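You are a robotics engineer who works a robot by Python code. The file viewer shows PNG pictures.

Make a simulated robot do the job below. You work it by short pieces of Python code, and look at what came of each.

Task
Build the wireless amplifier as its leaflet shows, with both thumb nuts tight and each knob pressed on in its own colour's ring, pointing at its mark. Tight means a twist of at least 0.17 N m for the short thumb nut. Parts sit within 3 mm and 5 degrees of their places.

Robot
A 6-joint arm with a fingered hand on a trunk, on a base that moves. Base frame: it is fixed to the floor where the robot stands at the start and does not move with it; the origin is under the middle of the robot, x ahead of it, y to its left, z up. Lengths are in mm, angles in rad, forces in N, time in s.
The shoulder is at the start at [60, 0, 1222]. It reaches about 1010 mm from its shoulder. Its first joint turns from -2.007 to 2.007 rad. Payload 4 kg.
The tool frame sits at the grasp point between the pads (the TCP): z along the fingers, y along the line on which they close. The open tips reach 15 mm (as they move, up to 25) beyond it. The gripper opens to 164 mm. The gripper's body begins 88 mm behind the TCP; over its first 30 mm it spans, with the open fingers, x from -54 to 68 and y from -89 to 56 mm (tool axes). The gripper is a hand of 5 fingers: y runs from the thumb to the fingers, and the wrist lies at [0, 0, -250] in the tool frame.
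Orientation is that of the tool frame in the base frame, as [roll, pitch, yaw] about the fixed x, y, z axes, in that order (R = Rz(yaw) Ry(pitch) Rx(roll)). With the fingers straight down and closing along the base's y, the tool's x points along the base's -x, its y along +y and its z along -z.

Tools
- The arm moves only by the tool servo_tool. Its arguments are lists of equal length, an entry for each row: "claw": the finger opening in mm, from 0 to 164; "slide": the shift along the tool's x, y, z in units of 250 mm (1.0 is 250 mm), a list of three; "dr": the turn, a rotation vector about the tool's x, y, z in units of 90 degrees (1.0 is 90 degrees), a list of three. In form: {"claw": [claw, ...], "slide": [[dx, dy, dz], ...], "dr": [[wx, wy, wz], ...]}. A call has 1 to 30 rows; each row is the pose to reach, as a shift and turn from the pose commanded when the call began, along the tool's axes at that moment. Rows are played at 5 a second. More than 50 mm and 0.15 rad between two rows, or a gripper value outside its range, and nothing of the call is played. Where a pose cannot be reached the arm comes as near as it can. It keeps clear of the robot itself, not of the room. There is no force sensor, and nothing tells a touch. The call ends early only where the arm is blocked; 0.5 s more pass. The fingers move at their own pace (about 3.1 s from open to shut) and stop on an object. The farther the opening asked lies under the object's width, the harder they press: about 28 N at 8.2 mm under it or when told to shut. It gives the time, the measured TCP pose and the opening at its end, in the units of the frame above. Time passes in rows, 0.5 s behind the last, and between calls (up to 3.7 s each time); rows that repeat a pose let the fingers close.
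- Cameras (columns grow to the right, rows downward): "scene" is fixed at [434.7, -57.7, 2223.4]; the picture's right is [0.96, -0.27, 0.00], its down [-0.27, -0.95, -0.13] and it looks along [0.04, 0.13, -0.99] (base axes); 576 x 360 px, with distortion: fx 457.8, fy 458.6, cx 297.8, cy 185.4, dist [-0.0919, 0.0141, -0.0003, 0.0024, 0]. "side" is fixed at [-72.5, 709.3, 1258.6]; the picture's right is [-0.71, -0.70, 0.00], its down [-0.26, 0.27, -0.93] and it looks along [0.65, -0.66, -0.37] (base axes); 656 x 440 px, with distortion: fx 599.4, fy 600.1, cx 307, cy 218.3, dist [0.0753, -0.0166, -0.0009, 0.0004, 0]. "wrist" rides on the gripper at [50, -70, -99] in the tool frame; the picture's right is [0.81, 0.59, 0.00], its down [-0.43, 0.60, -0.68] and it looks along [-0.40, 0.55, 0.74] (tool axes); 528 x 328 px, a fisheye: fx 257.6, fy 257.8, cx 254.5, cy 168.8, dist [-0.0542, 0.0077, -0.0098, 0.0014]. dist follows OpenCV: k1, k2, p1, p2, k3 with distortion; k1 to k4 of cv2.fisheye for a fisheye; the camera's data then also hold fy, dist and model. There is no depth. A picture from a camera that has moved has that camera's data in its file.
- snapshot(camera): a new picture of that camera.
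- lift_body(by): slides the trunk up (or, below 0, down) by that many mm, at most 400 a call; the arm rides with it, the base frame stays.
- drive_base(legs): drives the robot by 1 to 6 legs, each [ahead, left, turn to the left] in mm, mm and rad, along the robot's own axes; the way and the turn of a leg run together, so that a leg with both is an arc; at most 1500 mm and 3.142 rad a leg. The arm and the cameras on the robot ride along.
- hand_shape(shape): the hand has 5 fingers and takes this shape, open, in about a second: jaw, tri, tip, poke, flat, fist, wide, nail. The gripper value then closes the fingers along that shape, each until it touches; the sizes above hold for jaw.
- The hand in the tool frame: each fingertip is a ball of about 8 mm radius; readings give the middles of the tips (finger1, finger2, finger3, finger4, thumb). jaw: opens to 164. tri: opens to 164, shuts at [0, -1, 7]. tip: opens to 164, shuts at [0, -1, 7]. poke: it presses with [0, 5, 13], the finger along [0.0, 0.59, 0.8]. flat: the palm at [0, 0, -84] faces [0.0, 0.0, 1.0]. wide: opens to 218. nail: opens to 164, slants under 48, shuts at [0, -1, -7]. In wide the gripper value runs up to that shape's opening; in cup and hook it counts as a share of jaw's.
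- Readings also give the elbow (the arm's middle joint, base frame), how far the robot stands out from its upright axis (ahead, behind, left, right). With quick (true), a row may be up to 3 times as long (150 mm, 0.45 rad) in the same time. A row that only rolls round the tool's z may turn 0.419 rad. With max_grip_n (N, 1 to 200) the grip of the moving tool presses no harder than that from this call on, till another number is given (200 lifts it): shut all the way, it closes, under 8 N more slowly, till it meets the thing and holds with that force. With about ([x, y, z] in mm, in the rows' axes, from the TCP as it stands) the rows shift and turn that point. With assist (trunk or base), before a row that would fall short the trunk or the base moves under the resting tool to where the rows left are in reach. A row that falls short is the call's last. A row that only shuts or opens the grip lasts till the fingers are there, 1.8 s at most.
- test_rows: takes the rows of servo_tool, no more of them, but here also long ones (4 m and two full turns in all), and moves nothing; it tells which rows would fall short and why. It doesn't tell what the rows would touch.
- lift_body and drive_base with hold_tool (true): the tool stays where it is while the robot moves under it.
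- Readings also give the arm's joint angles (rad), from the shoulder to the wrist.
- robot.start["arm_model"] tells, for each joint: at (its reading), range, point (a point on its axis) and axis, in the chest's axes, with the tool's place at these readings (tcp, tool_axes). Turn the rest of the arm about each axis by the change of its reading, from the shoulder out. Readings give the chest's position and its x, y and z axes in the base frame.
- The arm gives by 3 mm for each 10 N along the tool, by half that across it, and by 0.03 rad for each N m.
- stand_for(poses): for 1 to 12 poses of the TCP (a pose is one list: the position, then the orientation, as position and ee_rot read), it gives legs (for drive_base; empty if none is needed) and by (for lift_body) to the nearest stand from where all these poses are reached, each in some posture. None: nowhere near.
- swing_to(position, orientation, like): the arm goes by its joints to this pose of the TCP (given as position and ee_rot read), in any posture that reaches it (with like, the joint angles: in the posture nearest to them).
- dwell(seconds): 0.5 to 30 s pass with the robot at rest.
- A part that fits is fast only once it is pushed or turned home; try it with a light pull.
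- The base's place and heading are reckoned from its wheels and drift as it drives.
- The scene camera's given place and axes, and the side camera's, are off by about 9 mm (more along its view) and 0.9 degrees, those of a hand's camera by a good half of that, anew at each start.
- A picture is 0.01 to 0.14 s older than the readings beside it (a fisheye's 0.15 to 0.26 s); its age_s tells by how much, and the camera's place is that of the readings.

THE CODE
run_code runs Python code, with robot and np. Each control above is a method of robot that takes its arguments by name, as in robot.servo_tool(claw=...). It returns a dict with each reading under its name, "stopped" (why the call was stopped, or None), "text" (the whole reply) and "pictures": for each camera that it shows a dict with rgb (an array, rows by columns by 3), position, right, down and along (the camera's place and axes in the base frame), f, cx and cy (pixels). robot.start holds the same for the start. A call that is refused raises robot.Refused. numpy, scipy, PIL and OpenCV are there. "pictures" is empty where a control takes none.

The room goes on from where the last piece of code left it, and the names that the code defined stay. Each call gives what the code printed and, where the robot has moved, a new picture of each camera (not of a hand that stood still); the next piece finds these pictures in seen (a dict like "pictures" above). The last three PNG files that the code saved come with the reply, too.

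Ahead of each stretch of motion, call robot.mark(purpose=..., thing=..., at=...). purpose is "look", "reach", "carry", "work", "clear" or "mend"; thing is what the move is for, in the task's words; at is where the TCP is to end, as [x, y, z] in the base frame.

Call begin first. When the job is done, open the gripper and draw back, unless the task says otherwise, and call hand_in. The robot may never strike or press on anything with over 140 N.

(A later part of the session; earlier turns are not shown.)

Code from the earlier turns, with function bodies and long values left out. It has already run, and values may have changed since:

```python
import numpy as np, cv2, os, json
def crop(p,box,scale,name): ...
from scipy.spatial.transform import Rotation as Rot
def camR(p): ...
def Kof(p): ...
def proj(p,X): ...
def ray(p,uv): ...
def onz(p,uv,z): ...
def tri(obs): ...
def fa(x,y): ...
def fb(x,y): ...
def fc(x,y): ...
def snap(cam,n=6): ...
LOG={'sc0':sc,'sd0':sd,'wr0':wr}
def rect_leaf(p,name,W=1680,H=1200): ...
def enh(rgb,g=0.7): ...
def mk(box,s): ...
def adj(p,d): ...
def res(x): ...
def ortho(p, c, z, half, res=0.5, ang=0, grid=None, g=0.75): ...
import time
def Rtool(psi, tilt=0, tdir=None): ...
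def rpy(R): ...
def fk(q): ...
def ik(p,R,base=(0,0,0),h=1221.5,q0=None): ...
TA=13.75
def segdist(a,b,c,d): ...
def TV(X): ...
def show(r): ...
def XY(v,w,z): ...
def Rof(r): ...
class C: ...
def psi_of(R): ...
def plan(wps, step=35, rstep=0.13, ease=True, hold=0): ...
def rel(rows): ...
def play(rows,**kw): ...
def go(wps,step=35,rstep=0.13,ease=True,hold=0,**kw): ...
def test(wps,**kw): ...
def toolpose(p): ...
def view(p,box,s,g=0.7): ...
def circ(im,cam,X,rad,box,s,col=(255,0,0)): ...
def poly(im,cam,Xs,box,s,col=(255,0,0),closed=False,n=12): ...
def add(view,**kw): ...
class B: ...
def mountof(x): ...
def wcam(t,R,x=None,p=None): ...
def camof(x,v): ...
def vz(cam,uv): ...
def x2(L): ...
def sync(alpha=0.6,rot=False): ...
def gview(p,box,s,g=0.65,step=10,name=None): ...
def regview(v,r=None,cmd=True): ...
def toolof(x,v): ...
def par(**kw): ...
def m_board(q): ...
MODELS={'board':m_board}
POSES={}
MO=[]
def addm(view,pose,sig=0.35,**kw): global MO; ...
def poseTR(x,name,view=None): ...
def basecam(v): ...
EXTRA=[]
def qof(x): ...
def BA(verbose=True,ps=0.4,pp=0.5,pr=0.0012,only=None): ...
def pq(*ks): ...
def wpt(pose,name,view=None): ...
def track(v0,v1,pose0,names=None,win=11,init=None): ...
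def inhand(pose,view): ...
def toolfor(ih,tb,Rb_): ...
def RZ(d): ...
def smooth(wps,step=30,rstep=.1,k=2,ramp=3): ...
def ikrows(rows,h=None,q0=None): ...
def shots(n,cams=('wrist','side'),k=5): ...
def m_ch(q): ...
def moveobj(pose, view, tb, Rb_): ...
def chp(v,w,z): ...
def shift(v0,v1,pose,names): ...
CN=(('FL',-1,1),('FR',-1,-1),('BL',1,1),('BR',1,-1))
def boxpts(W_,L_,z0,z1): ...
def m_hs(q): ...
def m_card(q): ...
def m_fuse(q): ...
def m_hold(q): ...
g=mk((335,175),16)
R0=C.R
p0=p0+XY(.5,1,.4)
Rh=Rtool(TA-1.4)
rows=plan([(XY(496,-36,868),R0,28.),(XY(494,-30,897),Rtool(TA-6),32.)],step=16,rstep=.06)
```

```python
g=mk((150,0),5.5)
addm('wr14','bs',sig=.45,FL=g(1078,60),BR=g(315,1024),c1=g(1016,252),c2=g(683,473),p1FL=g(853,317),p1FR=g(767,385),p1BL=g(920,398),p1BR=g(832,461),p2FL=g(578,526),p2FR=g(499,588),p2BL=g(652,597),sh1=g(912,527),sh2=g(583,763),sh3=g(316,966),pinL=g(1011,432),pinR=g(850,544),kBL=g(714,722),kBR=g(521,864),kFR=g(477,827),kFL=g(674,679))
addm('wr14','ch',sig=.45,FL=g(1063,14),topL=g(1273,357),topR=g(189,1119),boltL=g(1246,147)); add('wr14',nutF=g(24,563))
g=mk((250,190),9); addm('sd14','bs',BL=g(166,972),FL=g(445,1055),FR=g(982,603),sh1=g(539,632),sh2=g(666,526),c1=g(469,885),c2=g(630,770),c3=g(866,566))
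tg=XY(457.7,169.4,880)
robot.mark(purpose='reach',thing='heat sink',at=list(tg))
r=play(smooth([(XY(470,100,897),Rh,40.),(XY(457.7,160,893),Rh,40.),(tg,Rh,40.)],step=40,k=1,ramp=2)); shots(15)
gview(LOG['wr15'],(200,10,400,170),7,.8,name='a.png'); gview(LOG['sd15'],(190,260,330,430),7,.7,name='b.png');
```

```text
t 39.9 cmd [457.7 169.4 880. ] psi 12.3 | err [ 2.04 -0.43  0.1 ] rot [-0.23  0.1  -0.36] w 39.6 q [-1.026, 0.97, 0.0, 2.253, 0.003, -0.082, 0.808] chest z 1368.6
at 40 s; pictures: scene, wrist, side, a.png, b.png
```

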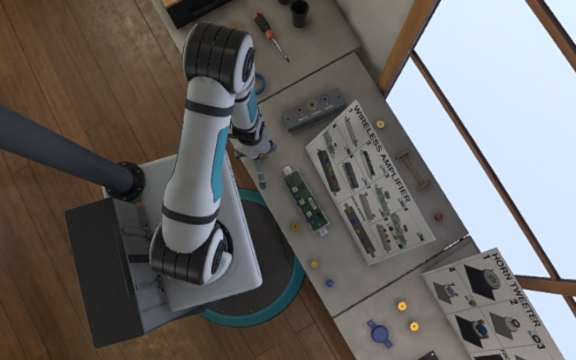

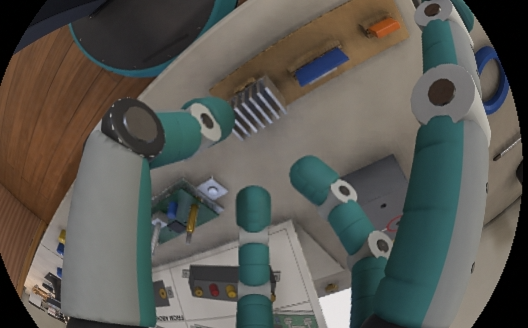

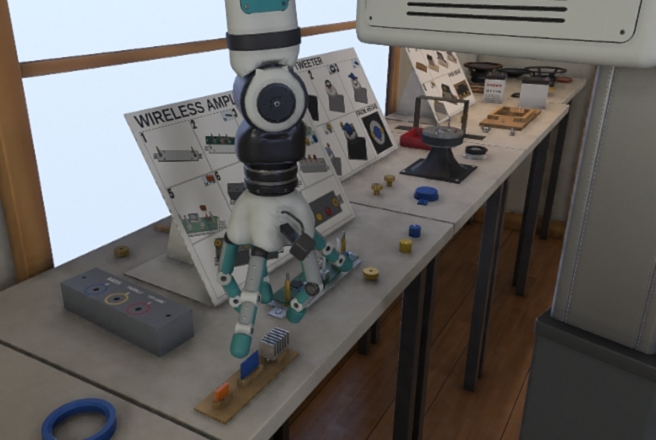

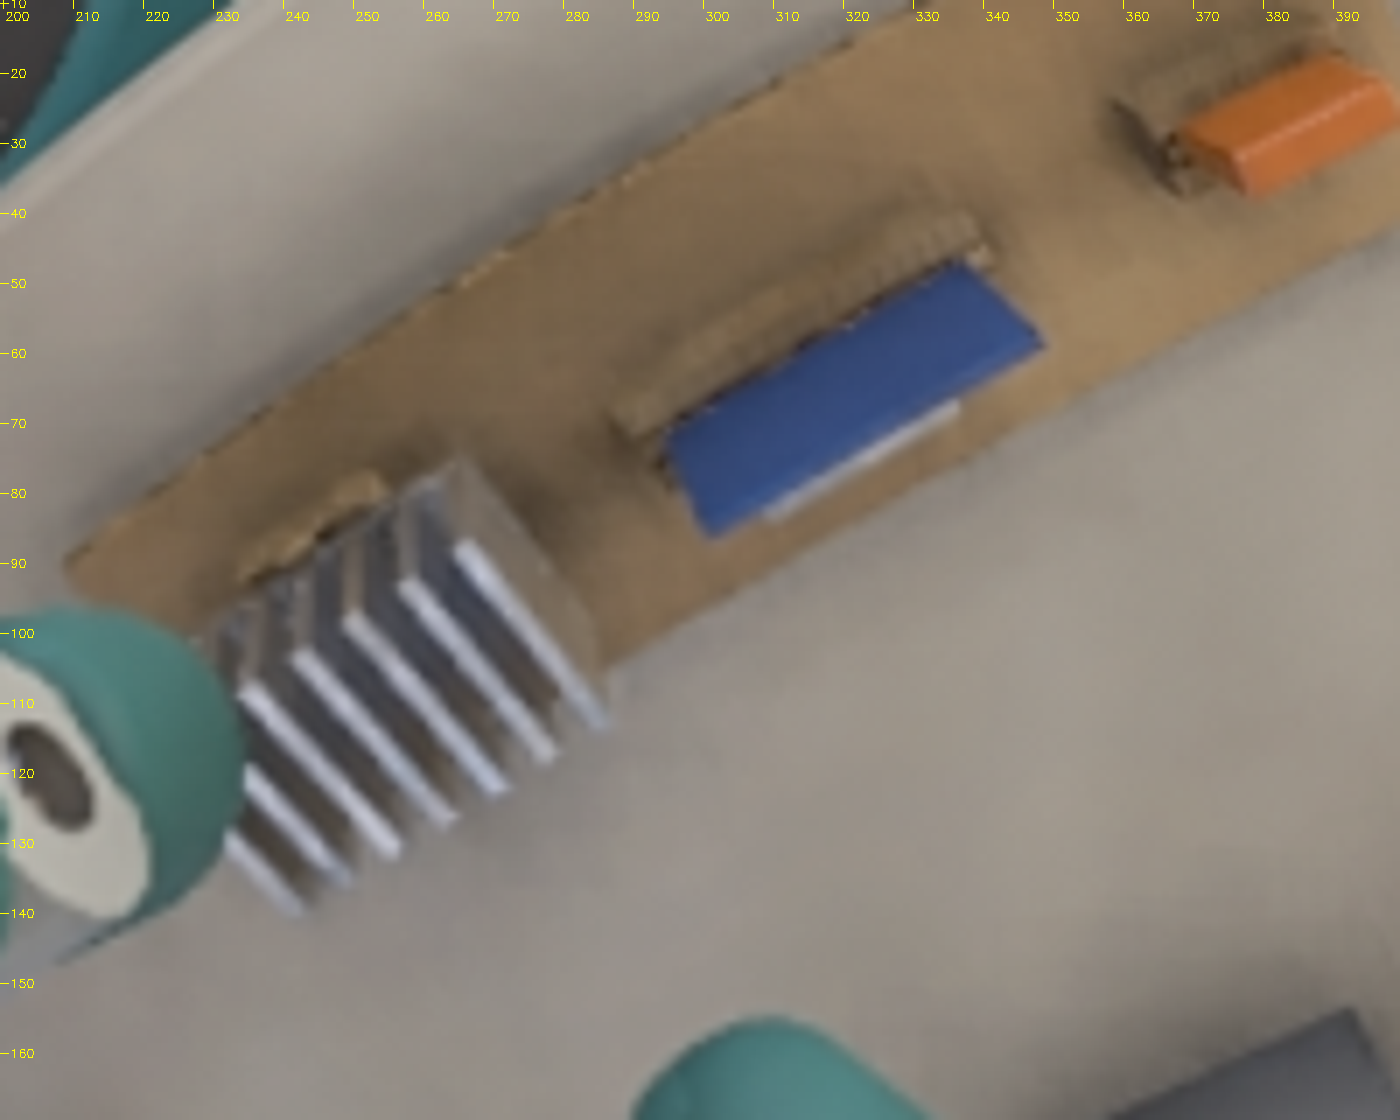

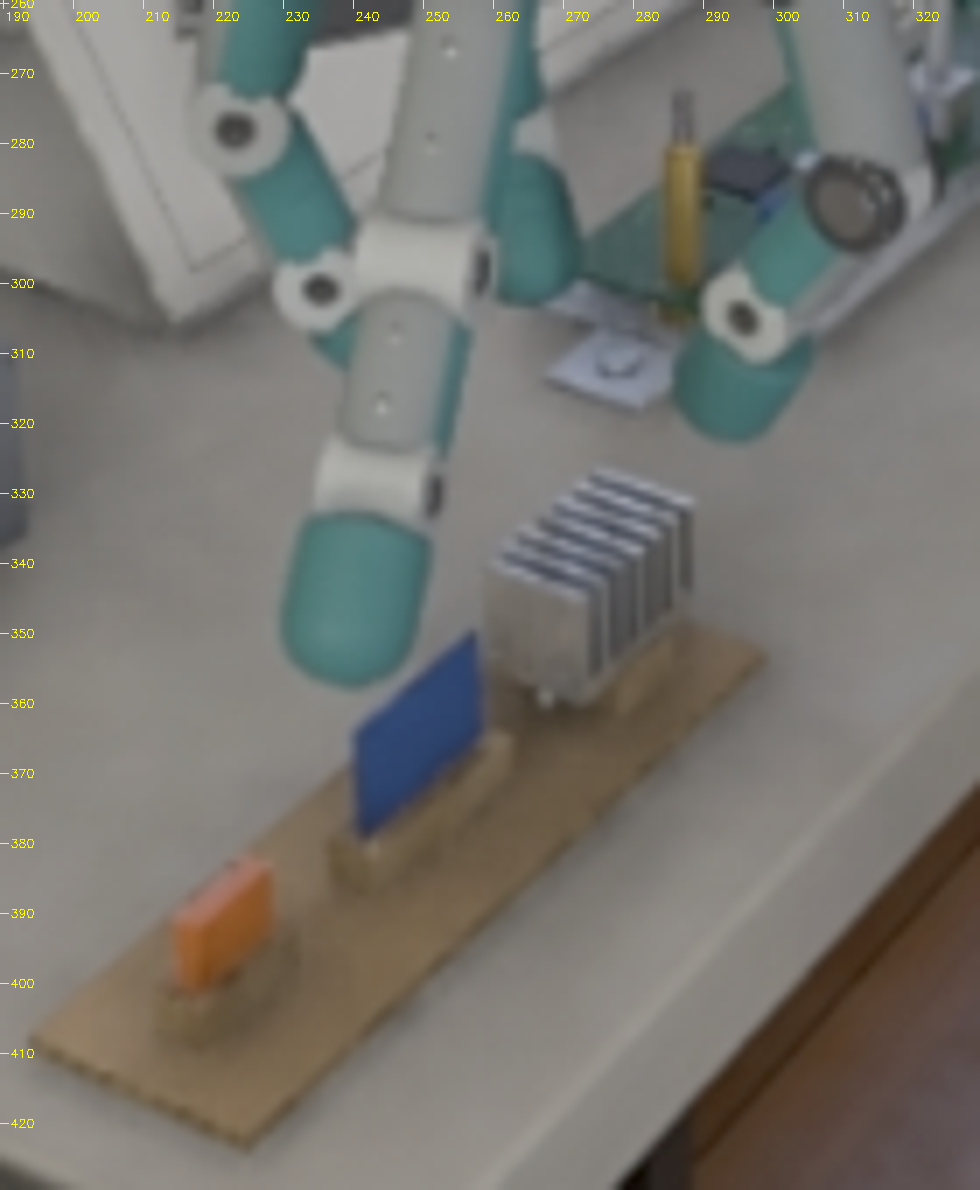

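```python
def m_hs(q):
    d=boxpts(q['sW'],q['sL'],0,q['sH']); d['pinL']=(0,q['hp'],-q['spin']); d['pinR']=(0,-q['hp'],-q['spin'])
    for i in range(7):
        w=(q['sL']-.9)*(i-3)/3; d[f'F{i}']=(-q['sW'],w,q['sH']); d[f'B{i}']=(q['sW'],w,q['sH'])
    return d
MODELS['hs']=m_hs
MO[:]=[m for m in MO if not(m[0]=='sd' and m[1]=='ho0' and m[2]=='tBR')]
g=mk((200,10),7)
addm('wr15','hs0',F6=g(464,542),B6=g(603,728),F5=g(407,582),B5=g(549,761),F4=g(351,616),B4=g(501,793),F3=g(298,652),B3=g(449,824),F2=g(247,685),B2=g(395,857),B1=g(346,886),B0=g(297,915),bFL=g(467,455))
addm('wr15','cd0',sig=.5,tBL=g(1047,345),tBR=g(711,540))
addm('wr15','fu0',sig=.5,tFR=g(1237,157),tBR=g(1255,200),tFL=g(1380,76),bFR=g(1176,130),bFL=g(1330,55))
addm('wr15','ho0',sig=.5,tFR=g(62,566))
t0=time.time(); BA(verbose=['wr14','sd14','wr15']); print(time.time()-t0); pq('sL','sW','sH','cdL','cdH','fuL','fuT','fuH','hv','hw','hp','pv','sh','kv','kw','kh','fv','fw','fh')
print(TV(toolof(B.x,'wr15')[0]),TV(toolof(B.x,'wr14')[0]))
```

```text
wr14 bs rms 0.30 {'p1FR': [-0.7, -0.3]} d [ 0.16 -0.41 -1.71] [ 0.01 -0.03  0.01]
wr14 ch rms 0.12 {} d [ 0.16 -0.41 -1.71] [ 0.01 -0.03  0.01]
sd14 bs rms 0.32 {'sh1': [-0.2, -1.0]} d [  6.02  -4.16 -13.33] [-0.29  0.23 -0.38]
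wr15 hs0 rms 0.26 {} d [ 0.21 -0.43  0.28] [-0.01  0.01  0.01]
wr15 cd0 rms 0.19 {} d [ 0.21 -0.43  0.28] [-0.01  0.01  0.01]
wr15 fu0 rms 0.54 {'tFL': [1.2, 0.5]} d [ 0.21 -0.43  0.28] [-0.01  0.01  0.01]
wr15 ho0 rms 0.14 {} d [ 0.21 -0.43  0.28] [-0.01  0.01  0.01]
mount [-1.74  3.92 10.69] [-0.11  0.47  0.23] +- [0.59 0.73 1.07] [0.08 0.07 0.11]
b0 [ 856.96 -123.72  807.65    0.02    0.01    2.19] +- [0.64 0.62 1.36 0.15 0.18 0.14]
b1 [ 857.86 -123.34  810.12    0.23    1.3     2.21] +- [0.79 0.75 1.22 0.17 0.24 0.18]
b2 [ 855.8  -125.64  840.32   -2.87    6.97   -0.47] +- [0.8  0.75 1.23 0.24 0.33 0.21]
b3 [ 855.61 -125.24  839.09   -2.65    7.44    1.2 ] +- [0.8  0.75 1.23 0.26 0.37 0.22]
ch [511.65 -35.48 802.05   0.     0.    -0.03] +- [0.63 0.58 1.15 0.02 0.02 0.13]
b4 [512.37 -33.69 879.9   -0.69   7.1   -2.08] +- [0.67 0.62 1.11 0.16 0.25 0.18]
b5 [511.93 -35.6  861.41  -0.27   0.95  -0.99] +- [0.68 0.65 1.13 0.16 0.25 0.18]
b6 [510.91 -35.71 846.51   0.11   0.84   0.06] +- [0.68 0.61 1.12 0.22 0.32 0.22]
bs [512.26 -35.12 809.3    0.01   0.05  -0.18] +- [0.64 0.6  1.11 0.08 0.1  0.15]
hs0 [457.85 169.84 810.65   0.02  -0.64  -1.56] +- [0.84 0.83 1.34 0.28 0.67 0.34]
cd0 [458.88 221.09 830.92  -0.11   0.03  -1.03] +- [0.87 0.81 1.3  0.31 0.3  0.54]
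fu0 [459.28 273.17 822.84   0.06  -0.1   -1.19] +- [0.9  0.82 1.26 0.3  0.32 0.71]
ho0 [458.69 220.7  800.77  -0.04  -0.1   -1.1 ] +- [0.92 0.89 1.33 0.25 0.31 0.26]
24.496658325195312
{'sL': (18.09, 0.16), 'sW': (10.93, 0.12), 'sH': (21.14, 0.52), 'cdL': (17.1, 0.2), 'cdH': (21.01, 0.56), 'fuL': (9.29, 0.18), 'fuT': (2.36, 0.16), 'fuH': (12.6, 0.42), 'hv': (12.1, 0.12), 'hw': (44.14, 0.15), 'hp': (14.06, 0.07), 'pv': (-12.06, 0.18), 'sh': (50.29, 0.26), 'kv': (14.28, 0.49), 'kw': (-20.08, 0.43), 'kh': (7.31, 1.03), 'fv': (13.34, 0.98), 'fw': (-64.81, 1.46), 'fh': (9.31, 1.61)}
[[458.49 169.14 880.34]] [[493.23 -30.85 896.47]]
at 40 s; pictures: none, as the robot has not moved
```

```python
tg=XY(458.4,170.1,834.0)
robot.mark(purpose='reach',thing='heat sink',at=list(tg))
rows=plan([(tg,Rh,38.)],step=14)+[(tg,Rh,0.)]*2
r=play(rows,max_grip_n=18); print(r['fingertips']); shots(16)
gview(LOG['wr16'],(190,70,350,230),8,.7,name='a.png'); gview(LOG['sd16'],(210,280,330,400),9,.7,name='b.png');
```

```text
t 42.9 cmd [458.4 170.1 834. ] psi 12.3 | err [ 1.21  0.45 -0.4 ] rot [-0.06 -0.02 -0.25] w 20.9 q [-1.025, 1.112, 0.0, 2.161, -0.007, -0.131, 0.817] chest z 1368.6
[[101.0, -32.6, -0.6], [7.7, 13.8, 6.1], [-8.9, 15.5, 5.4], [-99.9, -33.6, 0.8], [-0.8, -16.8, 6.4]]
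at 43 s; pictures: scene, wrist, side, a.png, b.png
```

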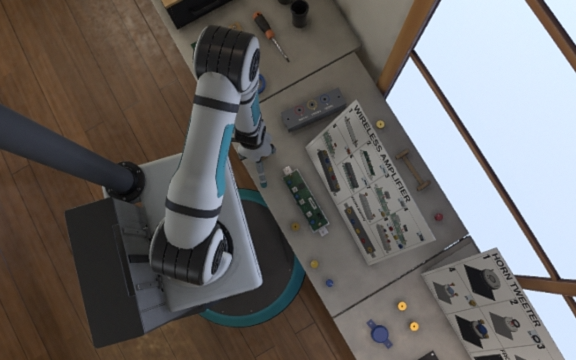

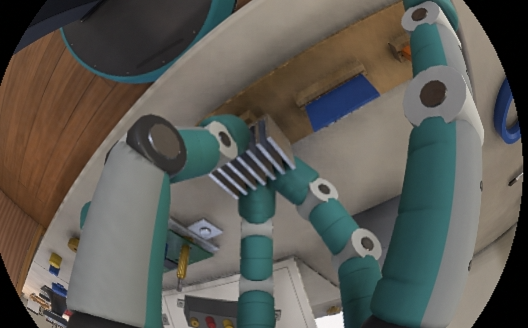

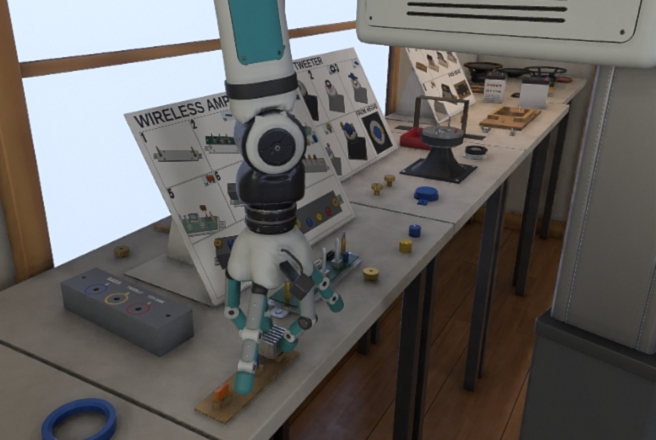

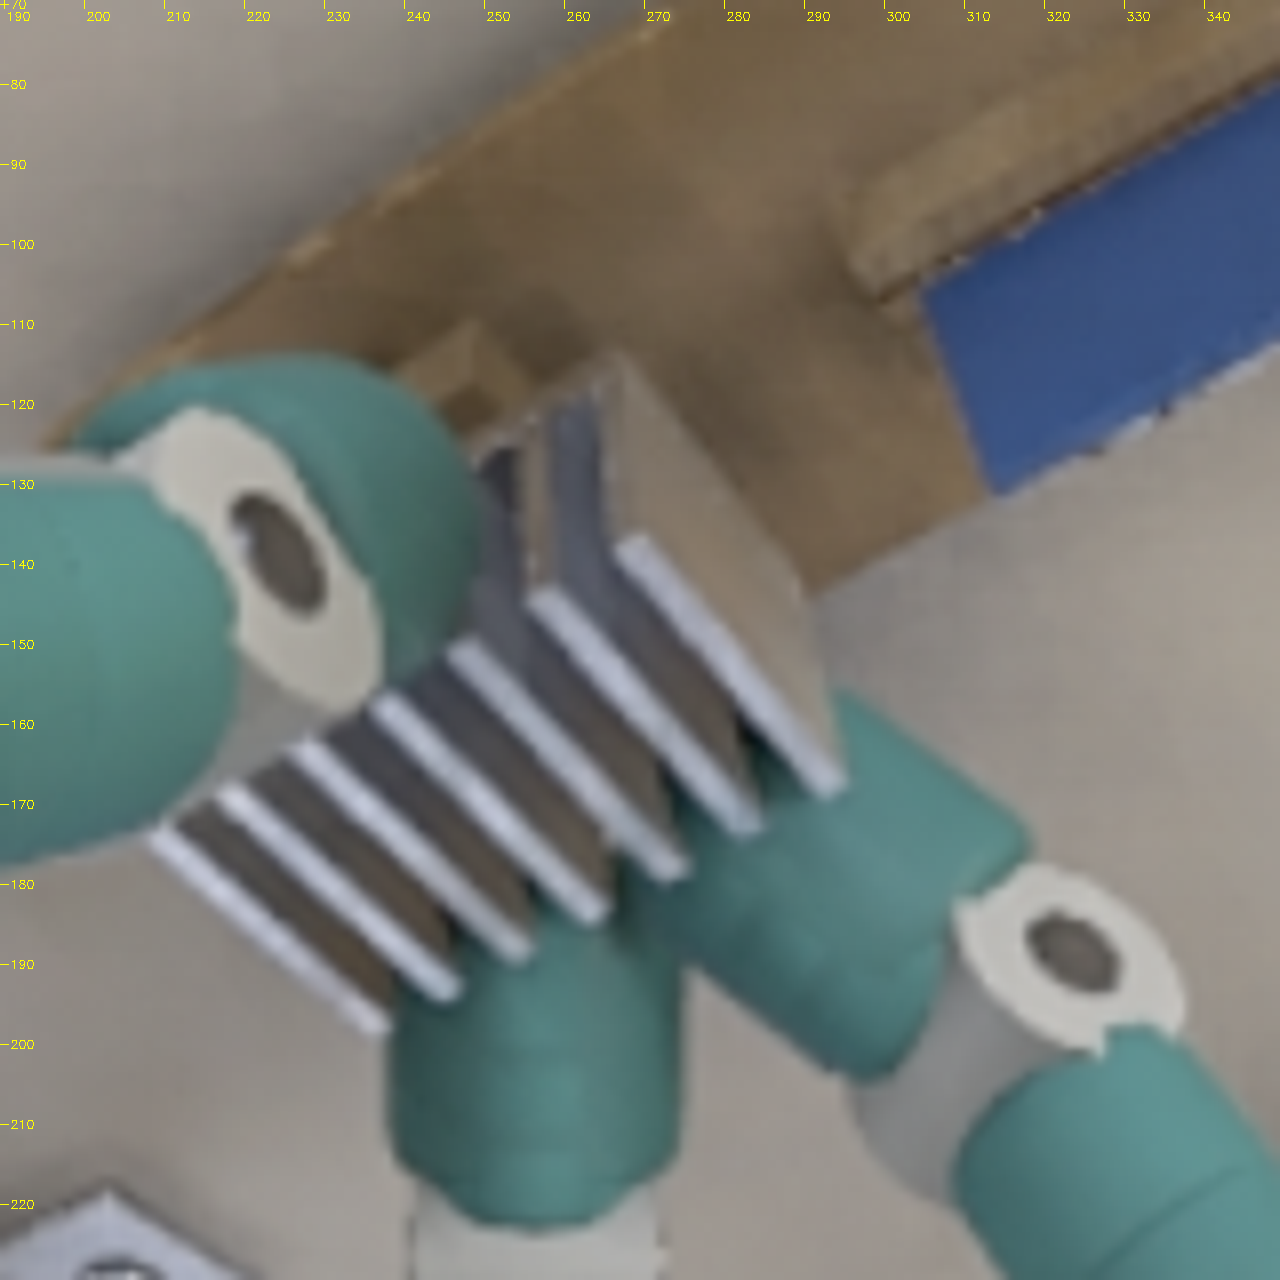

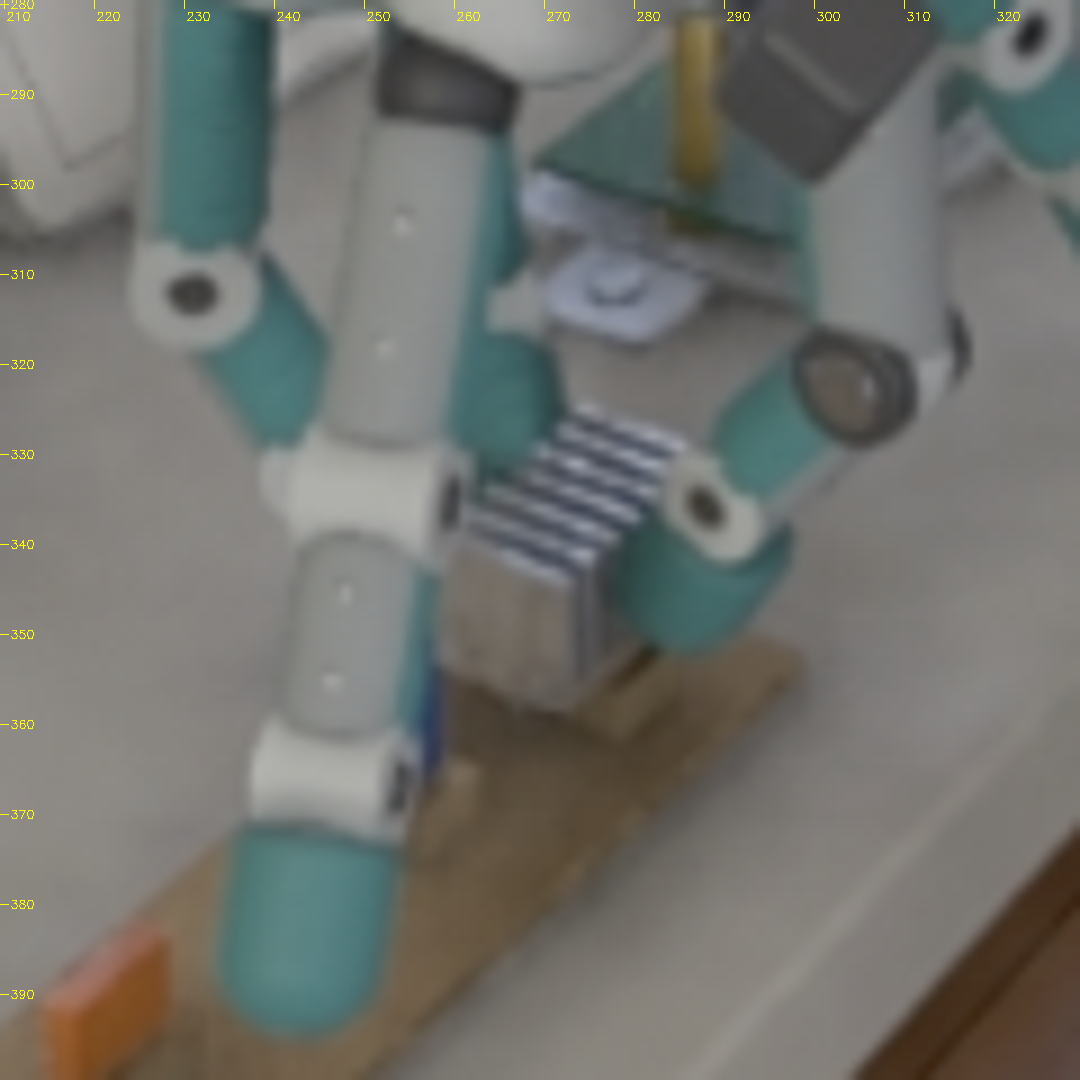

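```python
POSES['hs1']=dict(model='hs',prior=[458,170,813,0,0,-1],sig=[10,10,10,10,10,10])
g=mk((190,70),8)
addm('wr16','hs1',F6=g(626,539),B6=g(837,793),F5=g(538,593),B5=g(756,832),F4=g(459,644),B4=g(679,876),F3=g(382,698),B3=g(600,920),F2=g(299,742),B2=g(523,958),F1=g(225,789),B1=g(452,997),F0=g(157,832),B0=g(381,1033),bFL=g(622,350))
g=mk((210,280),9); addm('sd16','hs1',sig=.4,tFL=g(566,583),bFL=g(566,710),tBR=g(582,403))
BA(verbose=['wr16','sd16'],only=['@hs1','wr16','#sL','#sW','#sH'])
ih=inhand('hs1','wr16'); print(ih[0],Rot.from_matrix(ih[1]).as_euler('xyz',degrees=True)); pq('sL','sW','sH')
```

```text
wr16 hs1 rms 0.23 {} d [-0.32 -0.1  -0.23] [-0.  0.  0.]
sd16 hs1 rms 0.17 {} d [  6.02  -4.16 -13.33] [-0.29  0.23 -0.38]
hs1 [459.81 168.35 811.77  -1.5   -1.91  -1.29] +- [0.51 0.6  0.53 0.42 0.47 0.33]
[-1.89  1.07 21.96] [178.58   1.95  89.63]
{'sL': (18.12, 0.1), 'sW': (10.91, 0.07), 'sH': (21.13, 0.12)}
at 43 s; pictures: none, as the robot has not moved
```

```python
def bp(v,w,z): return wpt('bs',(v,w,z))
Rbs=poseTR(B.x,'bs')[1]; q=B.q
Rseat=RZ(TA-0.18+180)
tp,Rp=toolfor(ih,bp(q['hv'],q['hw'],48),Rseat); print(TV(tp),psi_of(Rp))
psiP=psi_of(Rp)%360
Rpv=Rtool(psiP)
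tpv=bp(q['hv'],q['hw'],48)-Rpv@ih[0]
def Rt_(a): return Rtool(TA-1.4+a*(psiP-TA+1.4))
wps=[(XY(458.4,170,858),Rh,None),(XY(460,165,895),Rt_(.1),None),(XY(468,125,900),Rt_(.4),None),(XY(485,70,900),Rt_(.7),None),(XY(515,18,898),Rt_(.96),None),(tpv+[0,0,10],Rpv,None),(tpv,Rpv,None)]
rows=smooth(wps,step=22,rstep=.145,k=1,ramp=2); print(len(rows))
ikrows(rows[-1:],q0=[-.4,.9,0,2.3,0,-.2,-2.9])
print(robot.test_rows(**rel(rows[:30]))['text'])
```

```text
[[524.85   7.62 879.32]] -166.7502997593123
26
[526.   7. 879.] [-0.45  0.97  0.    2.3  -0.   -0.13 -2.92] 0.0
would fall short: row 25, 26 (row 25: joint 6 at its end (1 is at the shoulder); short by 2.0 mm and 0.157 rad; another posture of the arm reaches the last pose; with assist the robot looks for a place from which the rows are in reach)
fingertips at the last pose, as now bent (base frame): [[564.0, 41.0, 881.0], [497.0, 120.0, 874.0], [493.0, 137.0, 875.0], [519.0, 236.0, 880.0], [526.0, 135.0, 874.0]]
at 43 s; pictures: scene, wrist, side
```

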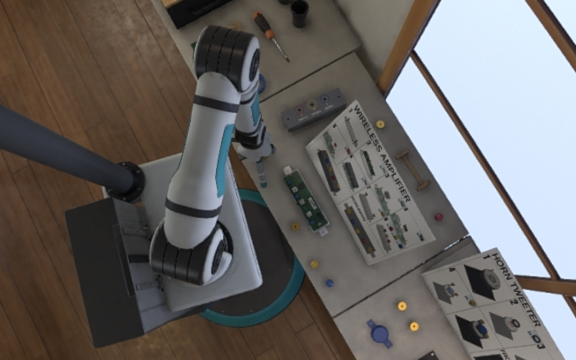

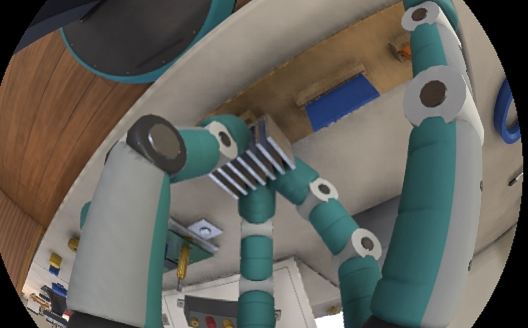

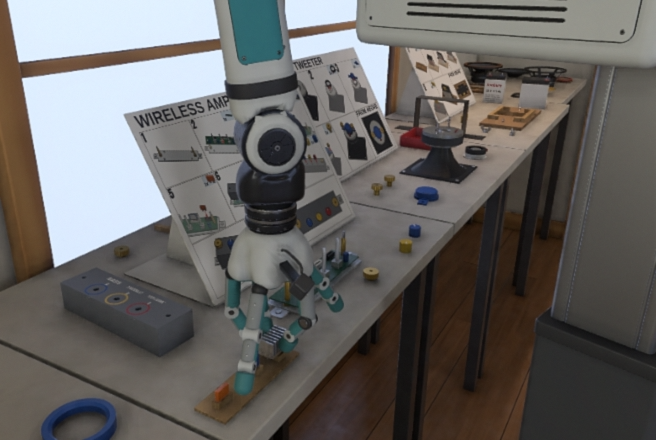

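```python
def T(rows): return robot.test_rows(**rel(rows))['text'].split('\n')[0]
print(C.last['text'])
for ps in(180,184,188,190,192,193.3):
    rows=[(XY(458.4,170,895),Rh,0.),(XY(470,120,895),Rtool(70),0.),(XY(500,50,895),Rtool(130),0.),(tpv,Rtool(ps),0.)]
    print(ps,T(rows))
for ps in(193.3,):
    rows=[(XY(458.4,170,895),Rh,0.),(tpv+[0,0,15],Rh,0.),(tpv,Rtool(100),0.),(tpv,Rtool(ps),0.),(tpv+[0,0,-45],Rtool(ps),0.)]
    print(ps,T(rows))
```

```text
t: 42.9
position: [405.9, 274.9, 833.6]
ee_rot: [-3.142, 0.001, 1.782]
width: 20.9
shape: tri
fingertips: [[101.0, -32.6, -0.6], [7.7, 13.8, 6.1], [-8.9, 15.5, 5.4], [-99.9, -33.6, 0.8], [-0.8, -16.8, 6.4]]
joint angles: [-1.025, 1.112, 0.0, 2.161, -0.007, -0.131, 0.817]
elbow: [412.5, 281.5, 1491.4]
joints allow a turn about the tool's z of: [2.269, -3.84]
trunk travel left (down, up): [-898.0, 92.0]
robot x, y, heading: [177.3, -3.3, -0.007]
stands out: [308.0, 327.0, 381.0, 308.0]
chest position: [178.0, 3.5, 1368.6]
chest axes: [[1.0, -0.0026, -0.0006], [0.0026, 1.0, -0.0025], [0.0007, 0.0025, 1.0]]
180 every row is in reach
184 every row is in reach
188 every row is in reach
190 every row is in reach
192 every row is in reach
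193.3 would fall short: row 4 (row 4: joint 6 at its end (1 is at the shoulder); short by 2.0 mm and 0.157 rad; another posture of the arm reaches the last pose; with assist the robot looks for a place from which the rows are in reach)
193.3 would fall short: row 4, 5 (row 4: joint 6 at its end (1 is at the shoulder); short by 2.0 mm and 0.157 rad; another posture of the arm reaches the last pose; with assist the robot looks for a place from which the rows are in reach)
at 43 s; pictures: scene, wrist, side
```

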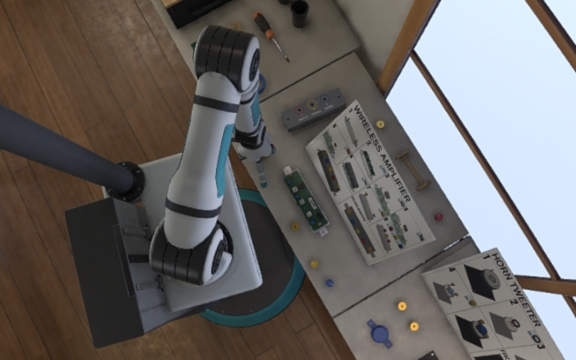

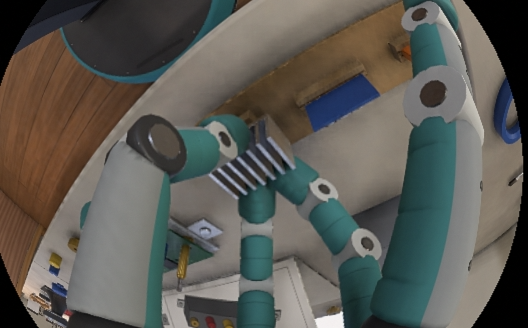

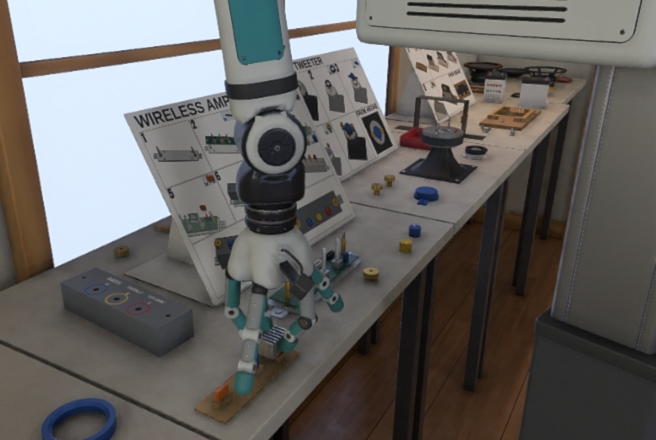

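```python
pre=[(XY(458.4,170,895),Rh,0.),(XY(470,120,895),Rtool(70),0.),(XY(500,50,895),Rtool(130),0.)]
for ps in(196,200,210):
    print(ps,T(pre+[(tpv,Rtool(ps),0.)])[:130])
ikrows([(tp,Rp,0),(tp+[0,0,-45],Rp,0)],q0=[-.4,.9,0,2.3,0,-.2,-2.9])
for z in(0,-45):
  for ex in(0,3,6,9,12):
    print(z,ex,T(pre+[(tp+[0,0,z],RZ(ex)@Rp,0.)])[:130])
far=XY(700,0,1000)
for ps in(170,180,190,200,210): 
    print('far',ps,T([(XY(600,0,1000),Rtool(90),0.),(far,Rtool(ps),0.)])[:130]); ikrows([(far,Rtool(ps),0)],q0=[-.4,.9,0,1.8,0,.4,-2.9])
```

```text
196 would fall short: row 4 (row 4: joint 6 at its end (1 is at the shoulder); short by 2.0 mm and 0.105 rad; another posture of the a
200 every row is in reach
210 every row is in reach
[525.   8. 879.] [-0.48  0.98  0.    2.31  0.18 -0.18 -3.07] 0.0
[525.   8. 834.] [-0.48  1.12  0.    2.22  0.14 -0.23 -3.03] 0.0
0 0 would fall short: row 4 (row 4: joint 6 at its end (1 is at the shoulder); short by 2.0 mm and 0.105 rad; another posture of the a
0 3 would fall short: row 4 (row 4: joint 6 at its end (1 is at the shoulder); short by 2.0 mm and 0.052 rad; the last pose is in reac
0 6 every row is in reach
0 9 every row is in reach
0 12 every row is in reach
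-45 0 would fall short: row 4 (row 4: joint 6 at its end (1 is at the shoulder); short by 3.0 mm and 0.192 rad; another posture of the a
-45 3 would fall short: row 4 (row 4: joint 6 at its end (1 is at the shoulder); short by 2.0 mm and 0.157 rad; the last pose is in reac
-45 6 would fall short: row 4 (row 4: joint 6 at its end (1 is at the shoulder); short by 1.0 mm and 0.105 rad; the last pose is in reac
-45 9 would fall short: row 4 (row 4: joint 6 at its end (1 is at the shoulder); short by 1.0 mm and 0.052 rad; the last pose is in reac
-45 12 every row is in reach
far 170 every row is in reach
[ 700.    0. 1000.] [-0.36  0.75 -0.    1.97  0.    0.43 -2.61] 0.0
far 180 every row is in reach
[ 700.    0. 1000.] [-0.36  0.75 -0.    1.97  0.    0.43 -2.78] 0.0
far 190 every row is in reach
[ 700.    0. 1000.] [-0.36  0.75  0.    1.97  0.    0.43 -2.96] 0.0
far 200 would fall short: row 2 (row 2: joint 6 at its end (1 is at the shoulder); short by 2.0 mm and 0.07 rad; no clear posture reaches 
[ 700.    0. 1000.] [-0.36  0.75  0.    1.97  0.    0.43 -3.13] 0.0
far 210 every row is in reach
[ 700.    0. 1000.] [-0.36  0.75  0.    1.97  0.    0.43 -3.31] 0.0
at 43 s; pictures: scene, wrist, side
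```

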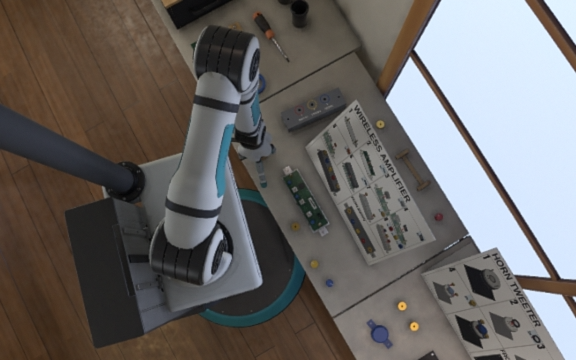

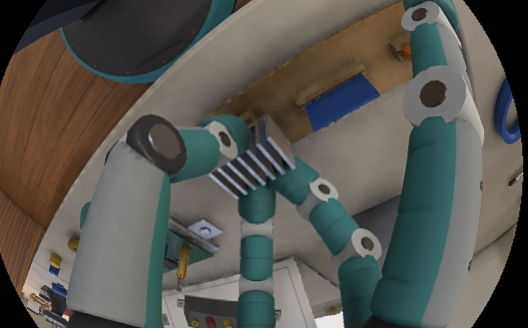

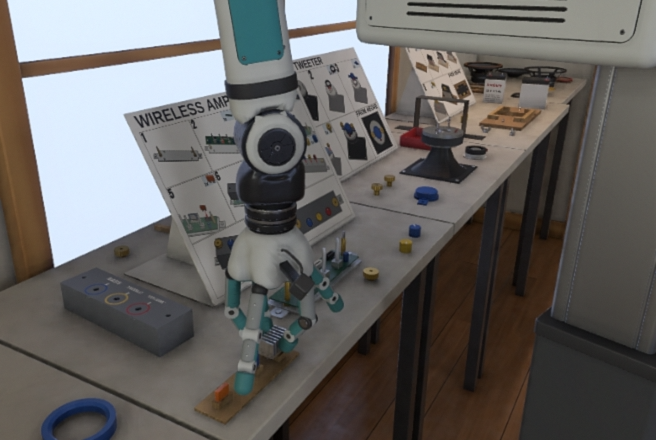

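```python
def rel(rows):
    prev=np.zeros(3); dr=[]
    for p,R,w in rows:
        v=Rot.from_matrix(C.R.T@R).as_rotvec(); n=np.linalg.norm(v)
        if n>1e-6:
            c=[v*(1+2*np.pi*k/n) for k in(-1,0,1)]; v=min(c,key=lambda a:np.linalg.norm(a-prev))
        prev=v; dr.append(list(v/(np.pi/2)))
    return dict(claw=[round(w,2) for p,R,w in rows],slide=[list(C.R.T@(p-C.p)/250) for p,R,w in rows],dr=dr)
rows=smooth(wps,step=22,rstep=.145,k=1,ramp=2)
t=T(rows); print(t)
if t.startswith('every'):
    robot.mark(purpose='carry',thing='heat sink',at=list(rows[-1][0]))
    r=play(rows); print(r['fingertips']); shots(17)
    gview(LOG['wr17'],(130,20,400,250),5.5,.7,20,name='a.png'); gview(LOG['sd17'],(240,190,380,330),9,.7,name='b.png');
```

```text
every row is in reach
t 48.6 cmd [525.6    7.07 879.25] psi -166.8 | err [0.84 0.72 2.25] rot [ 0.06 -0.09 -0.2 ] w 20.2 q [-0.45, 0.967, 0.0, 2.304, -0.016, -0.134, -2.906] chest z 1369.9
[[100.1, -33.0, 0.1], [9.9, 12.6, 6.3], [-11.0, 13.7, 6.0], [-88.9, -29.0, 5.0], [0.1, -18.3, 7.6]]
at 49 s; pictures: scene, wrist, side, a.png, b.png
```

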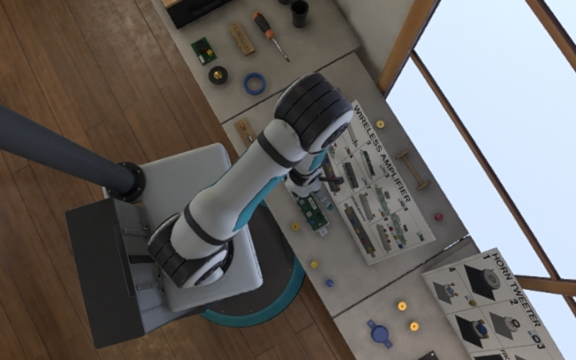

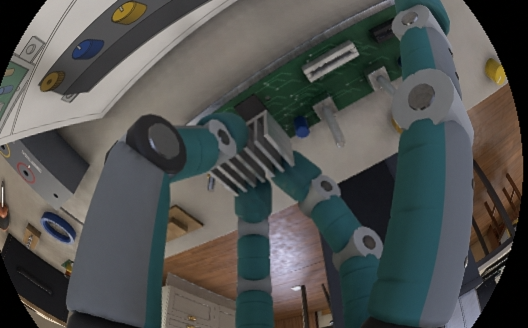

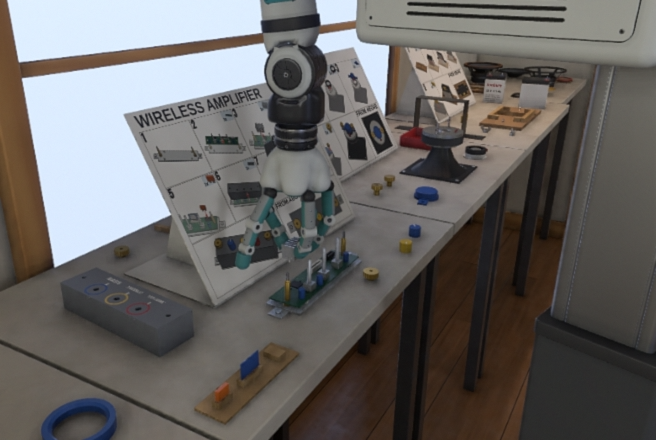

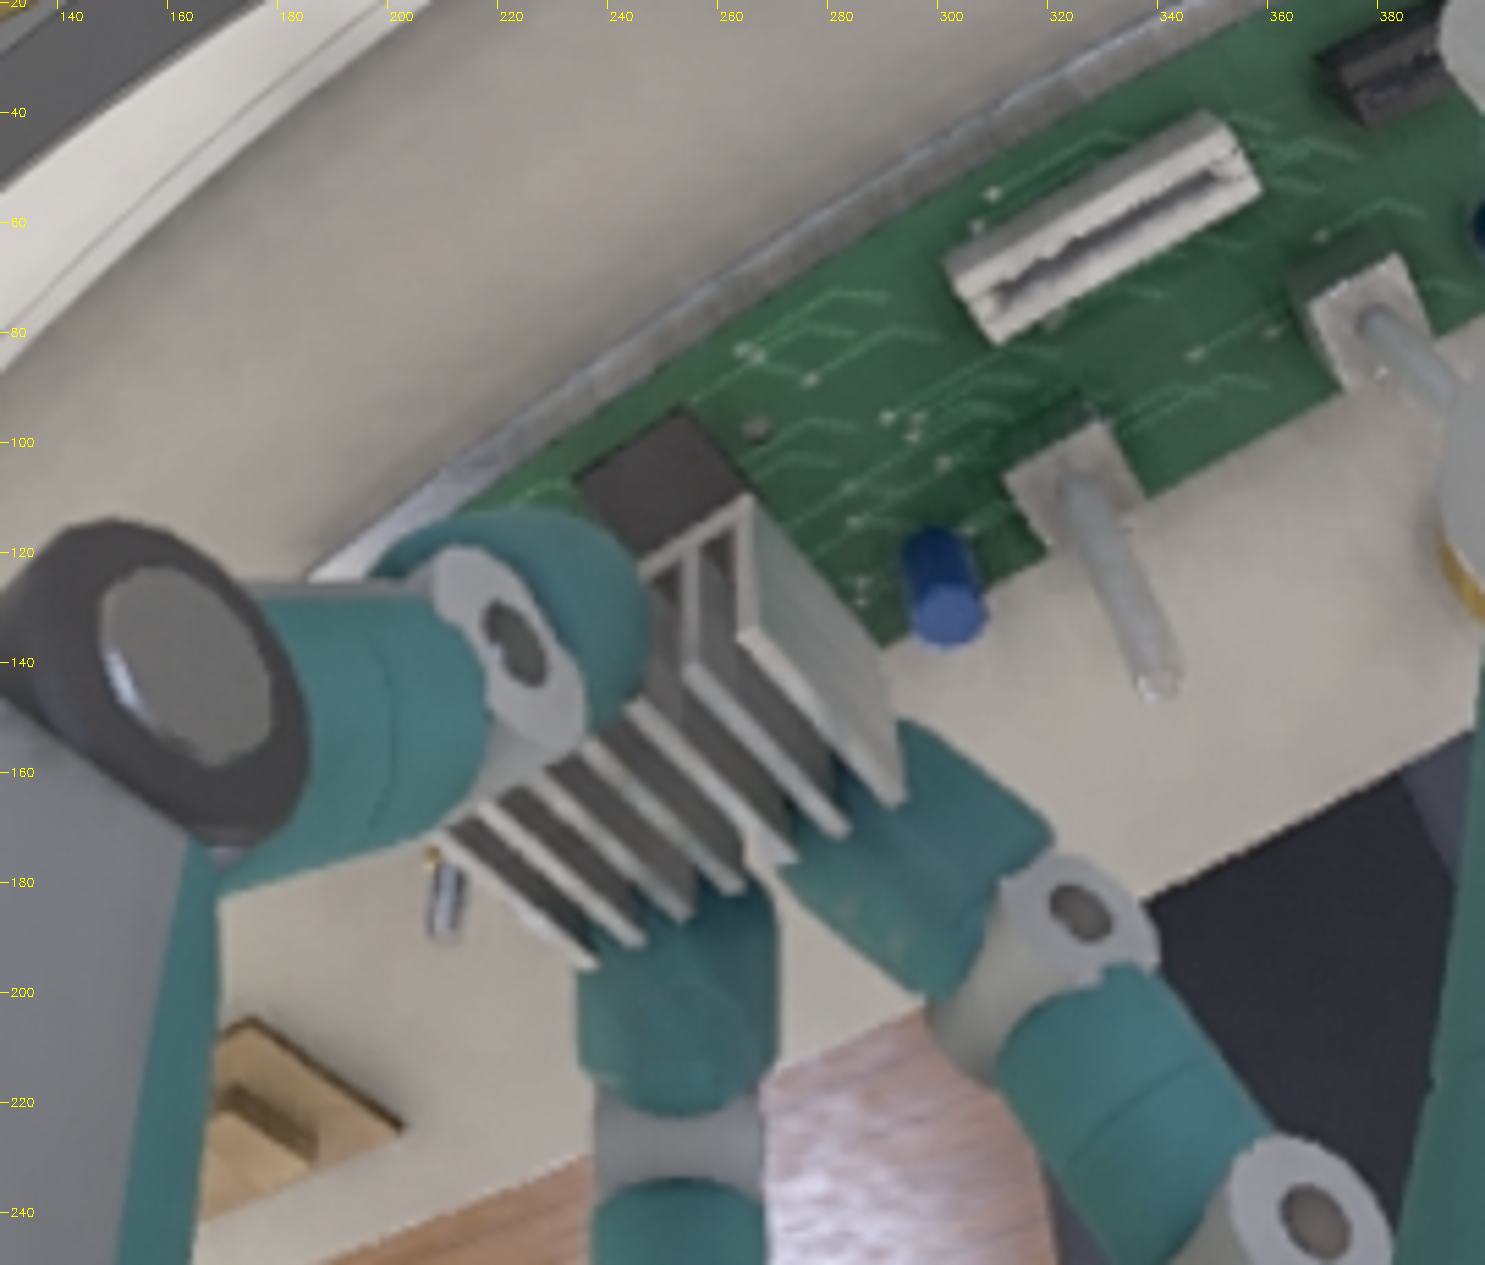

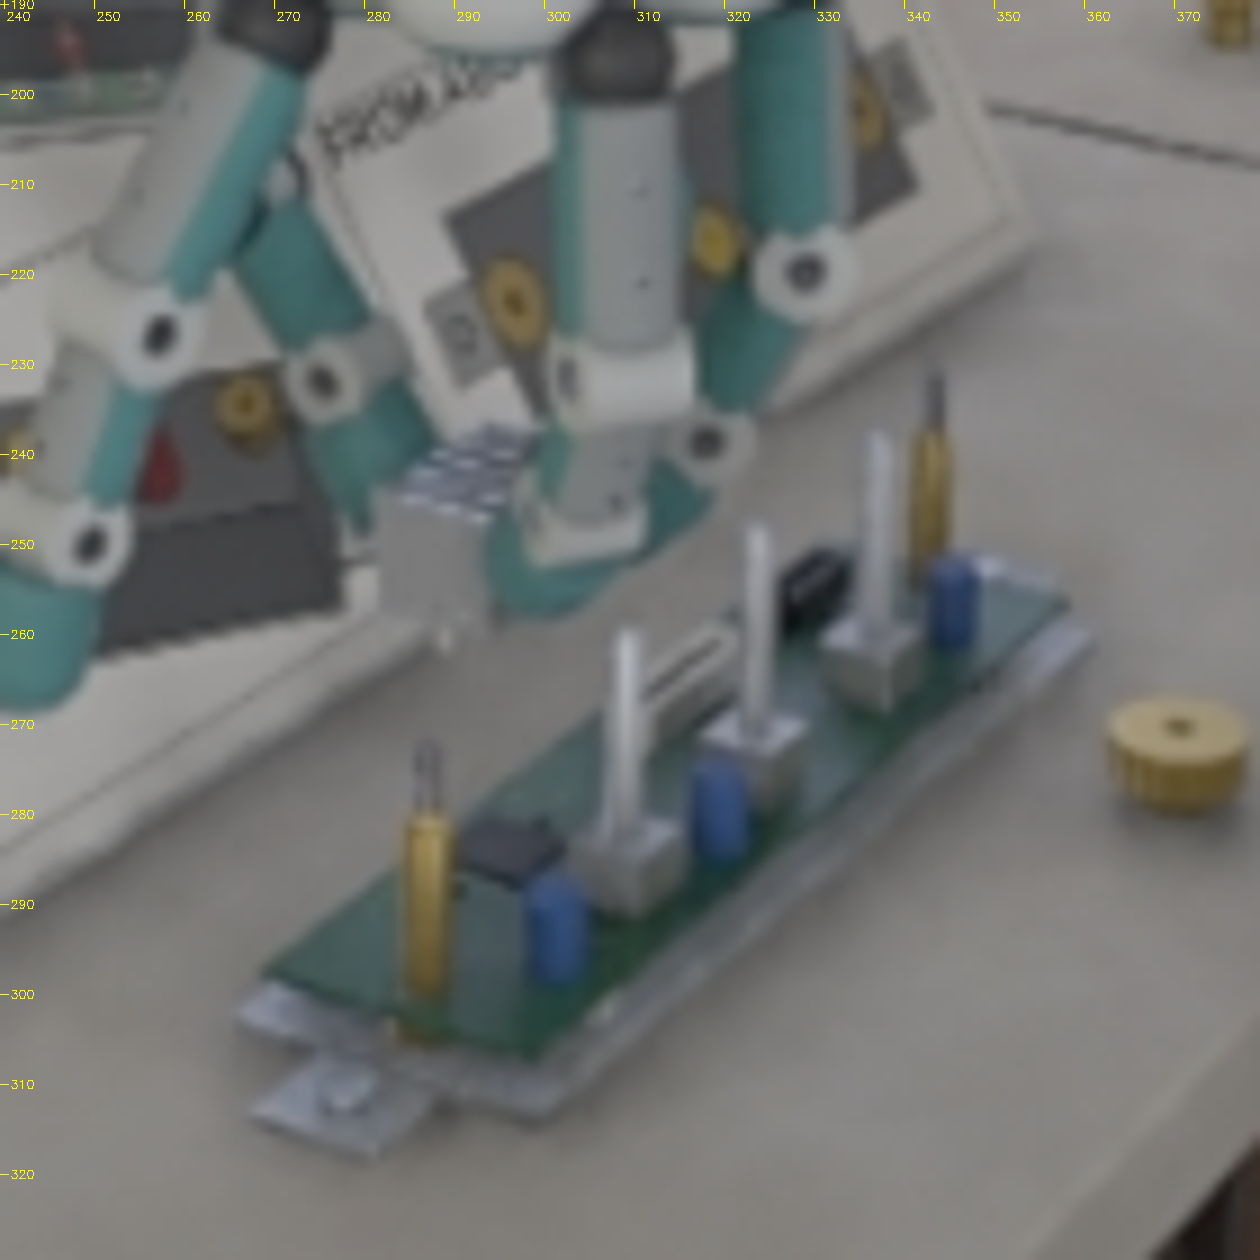

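```python
gview(LOG['wr17'],(195,85,315,205),11,.9,name='a.png'); gview(LOG['wr17'],(285,20,405,155),10,.9,name='b.png'); gview(LOG['sd17'],(270,228,320,295),18,1.0,name='c.png');
```

```text
at 49 s; pictures: a.png, b.png, c.png
```

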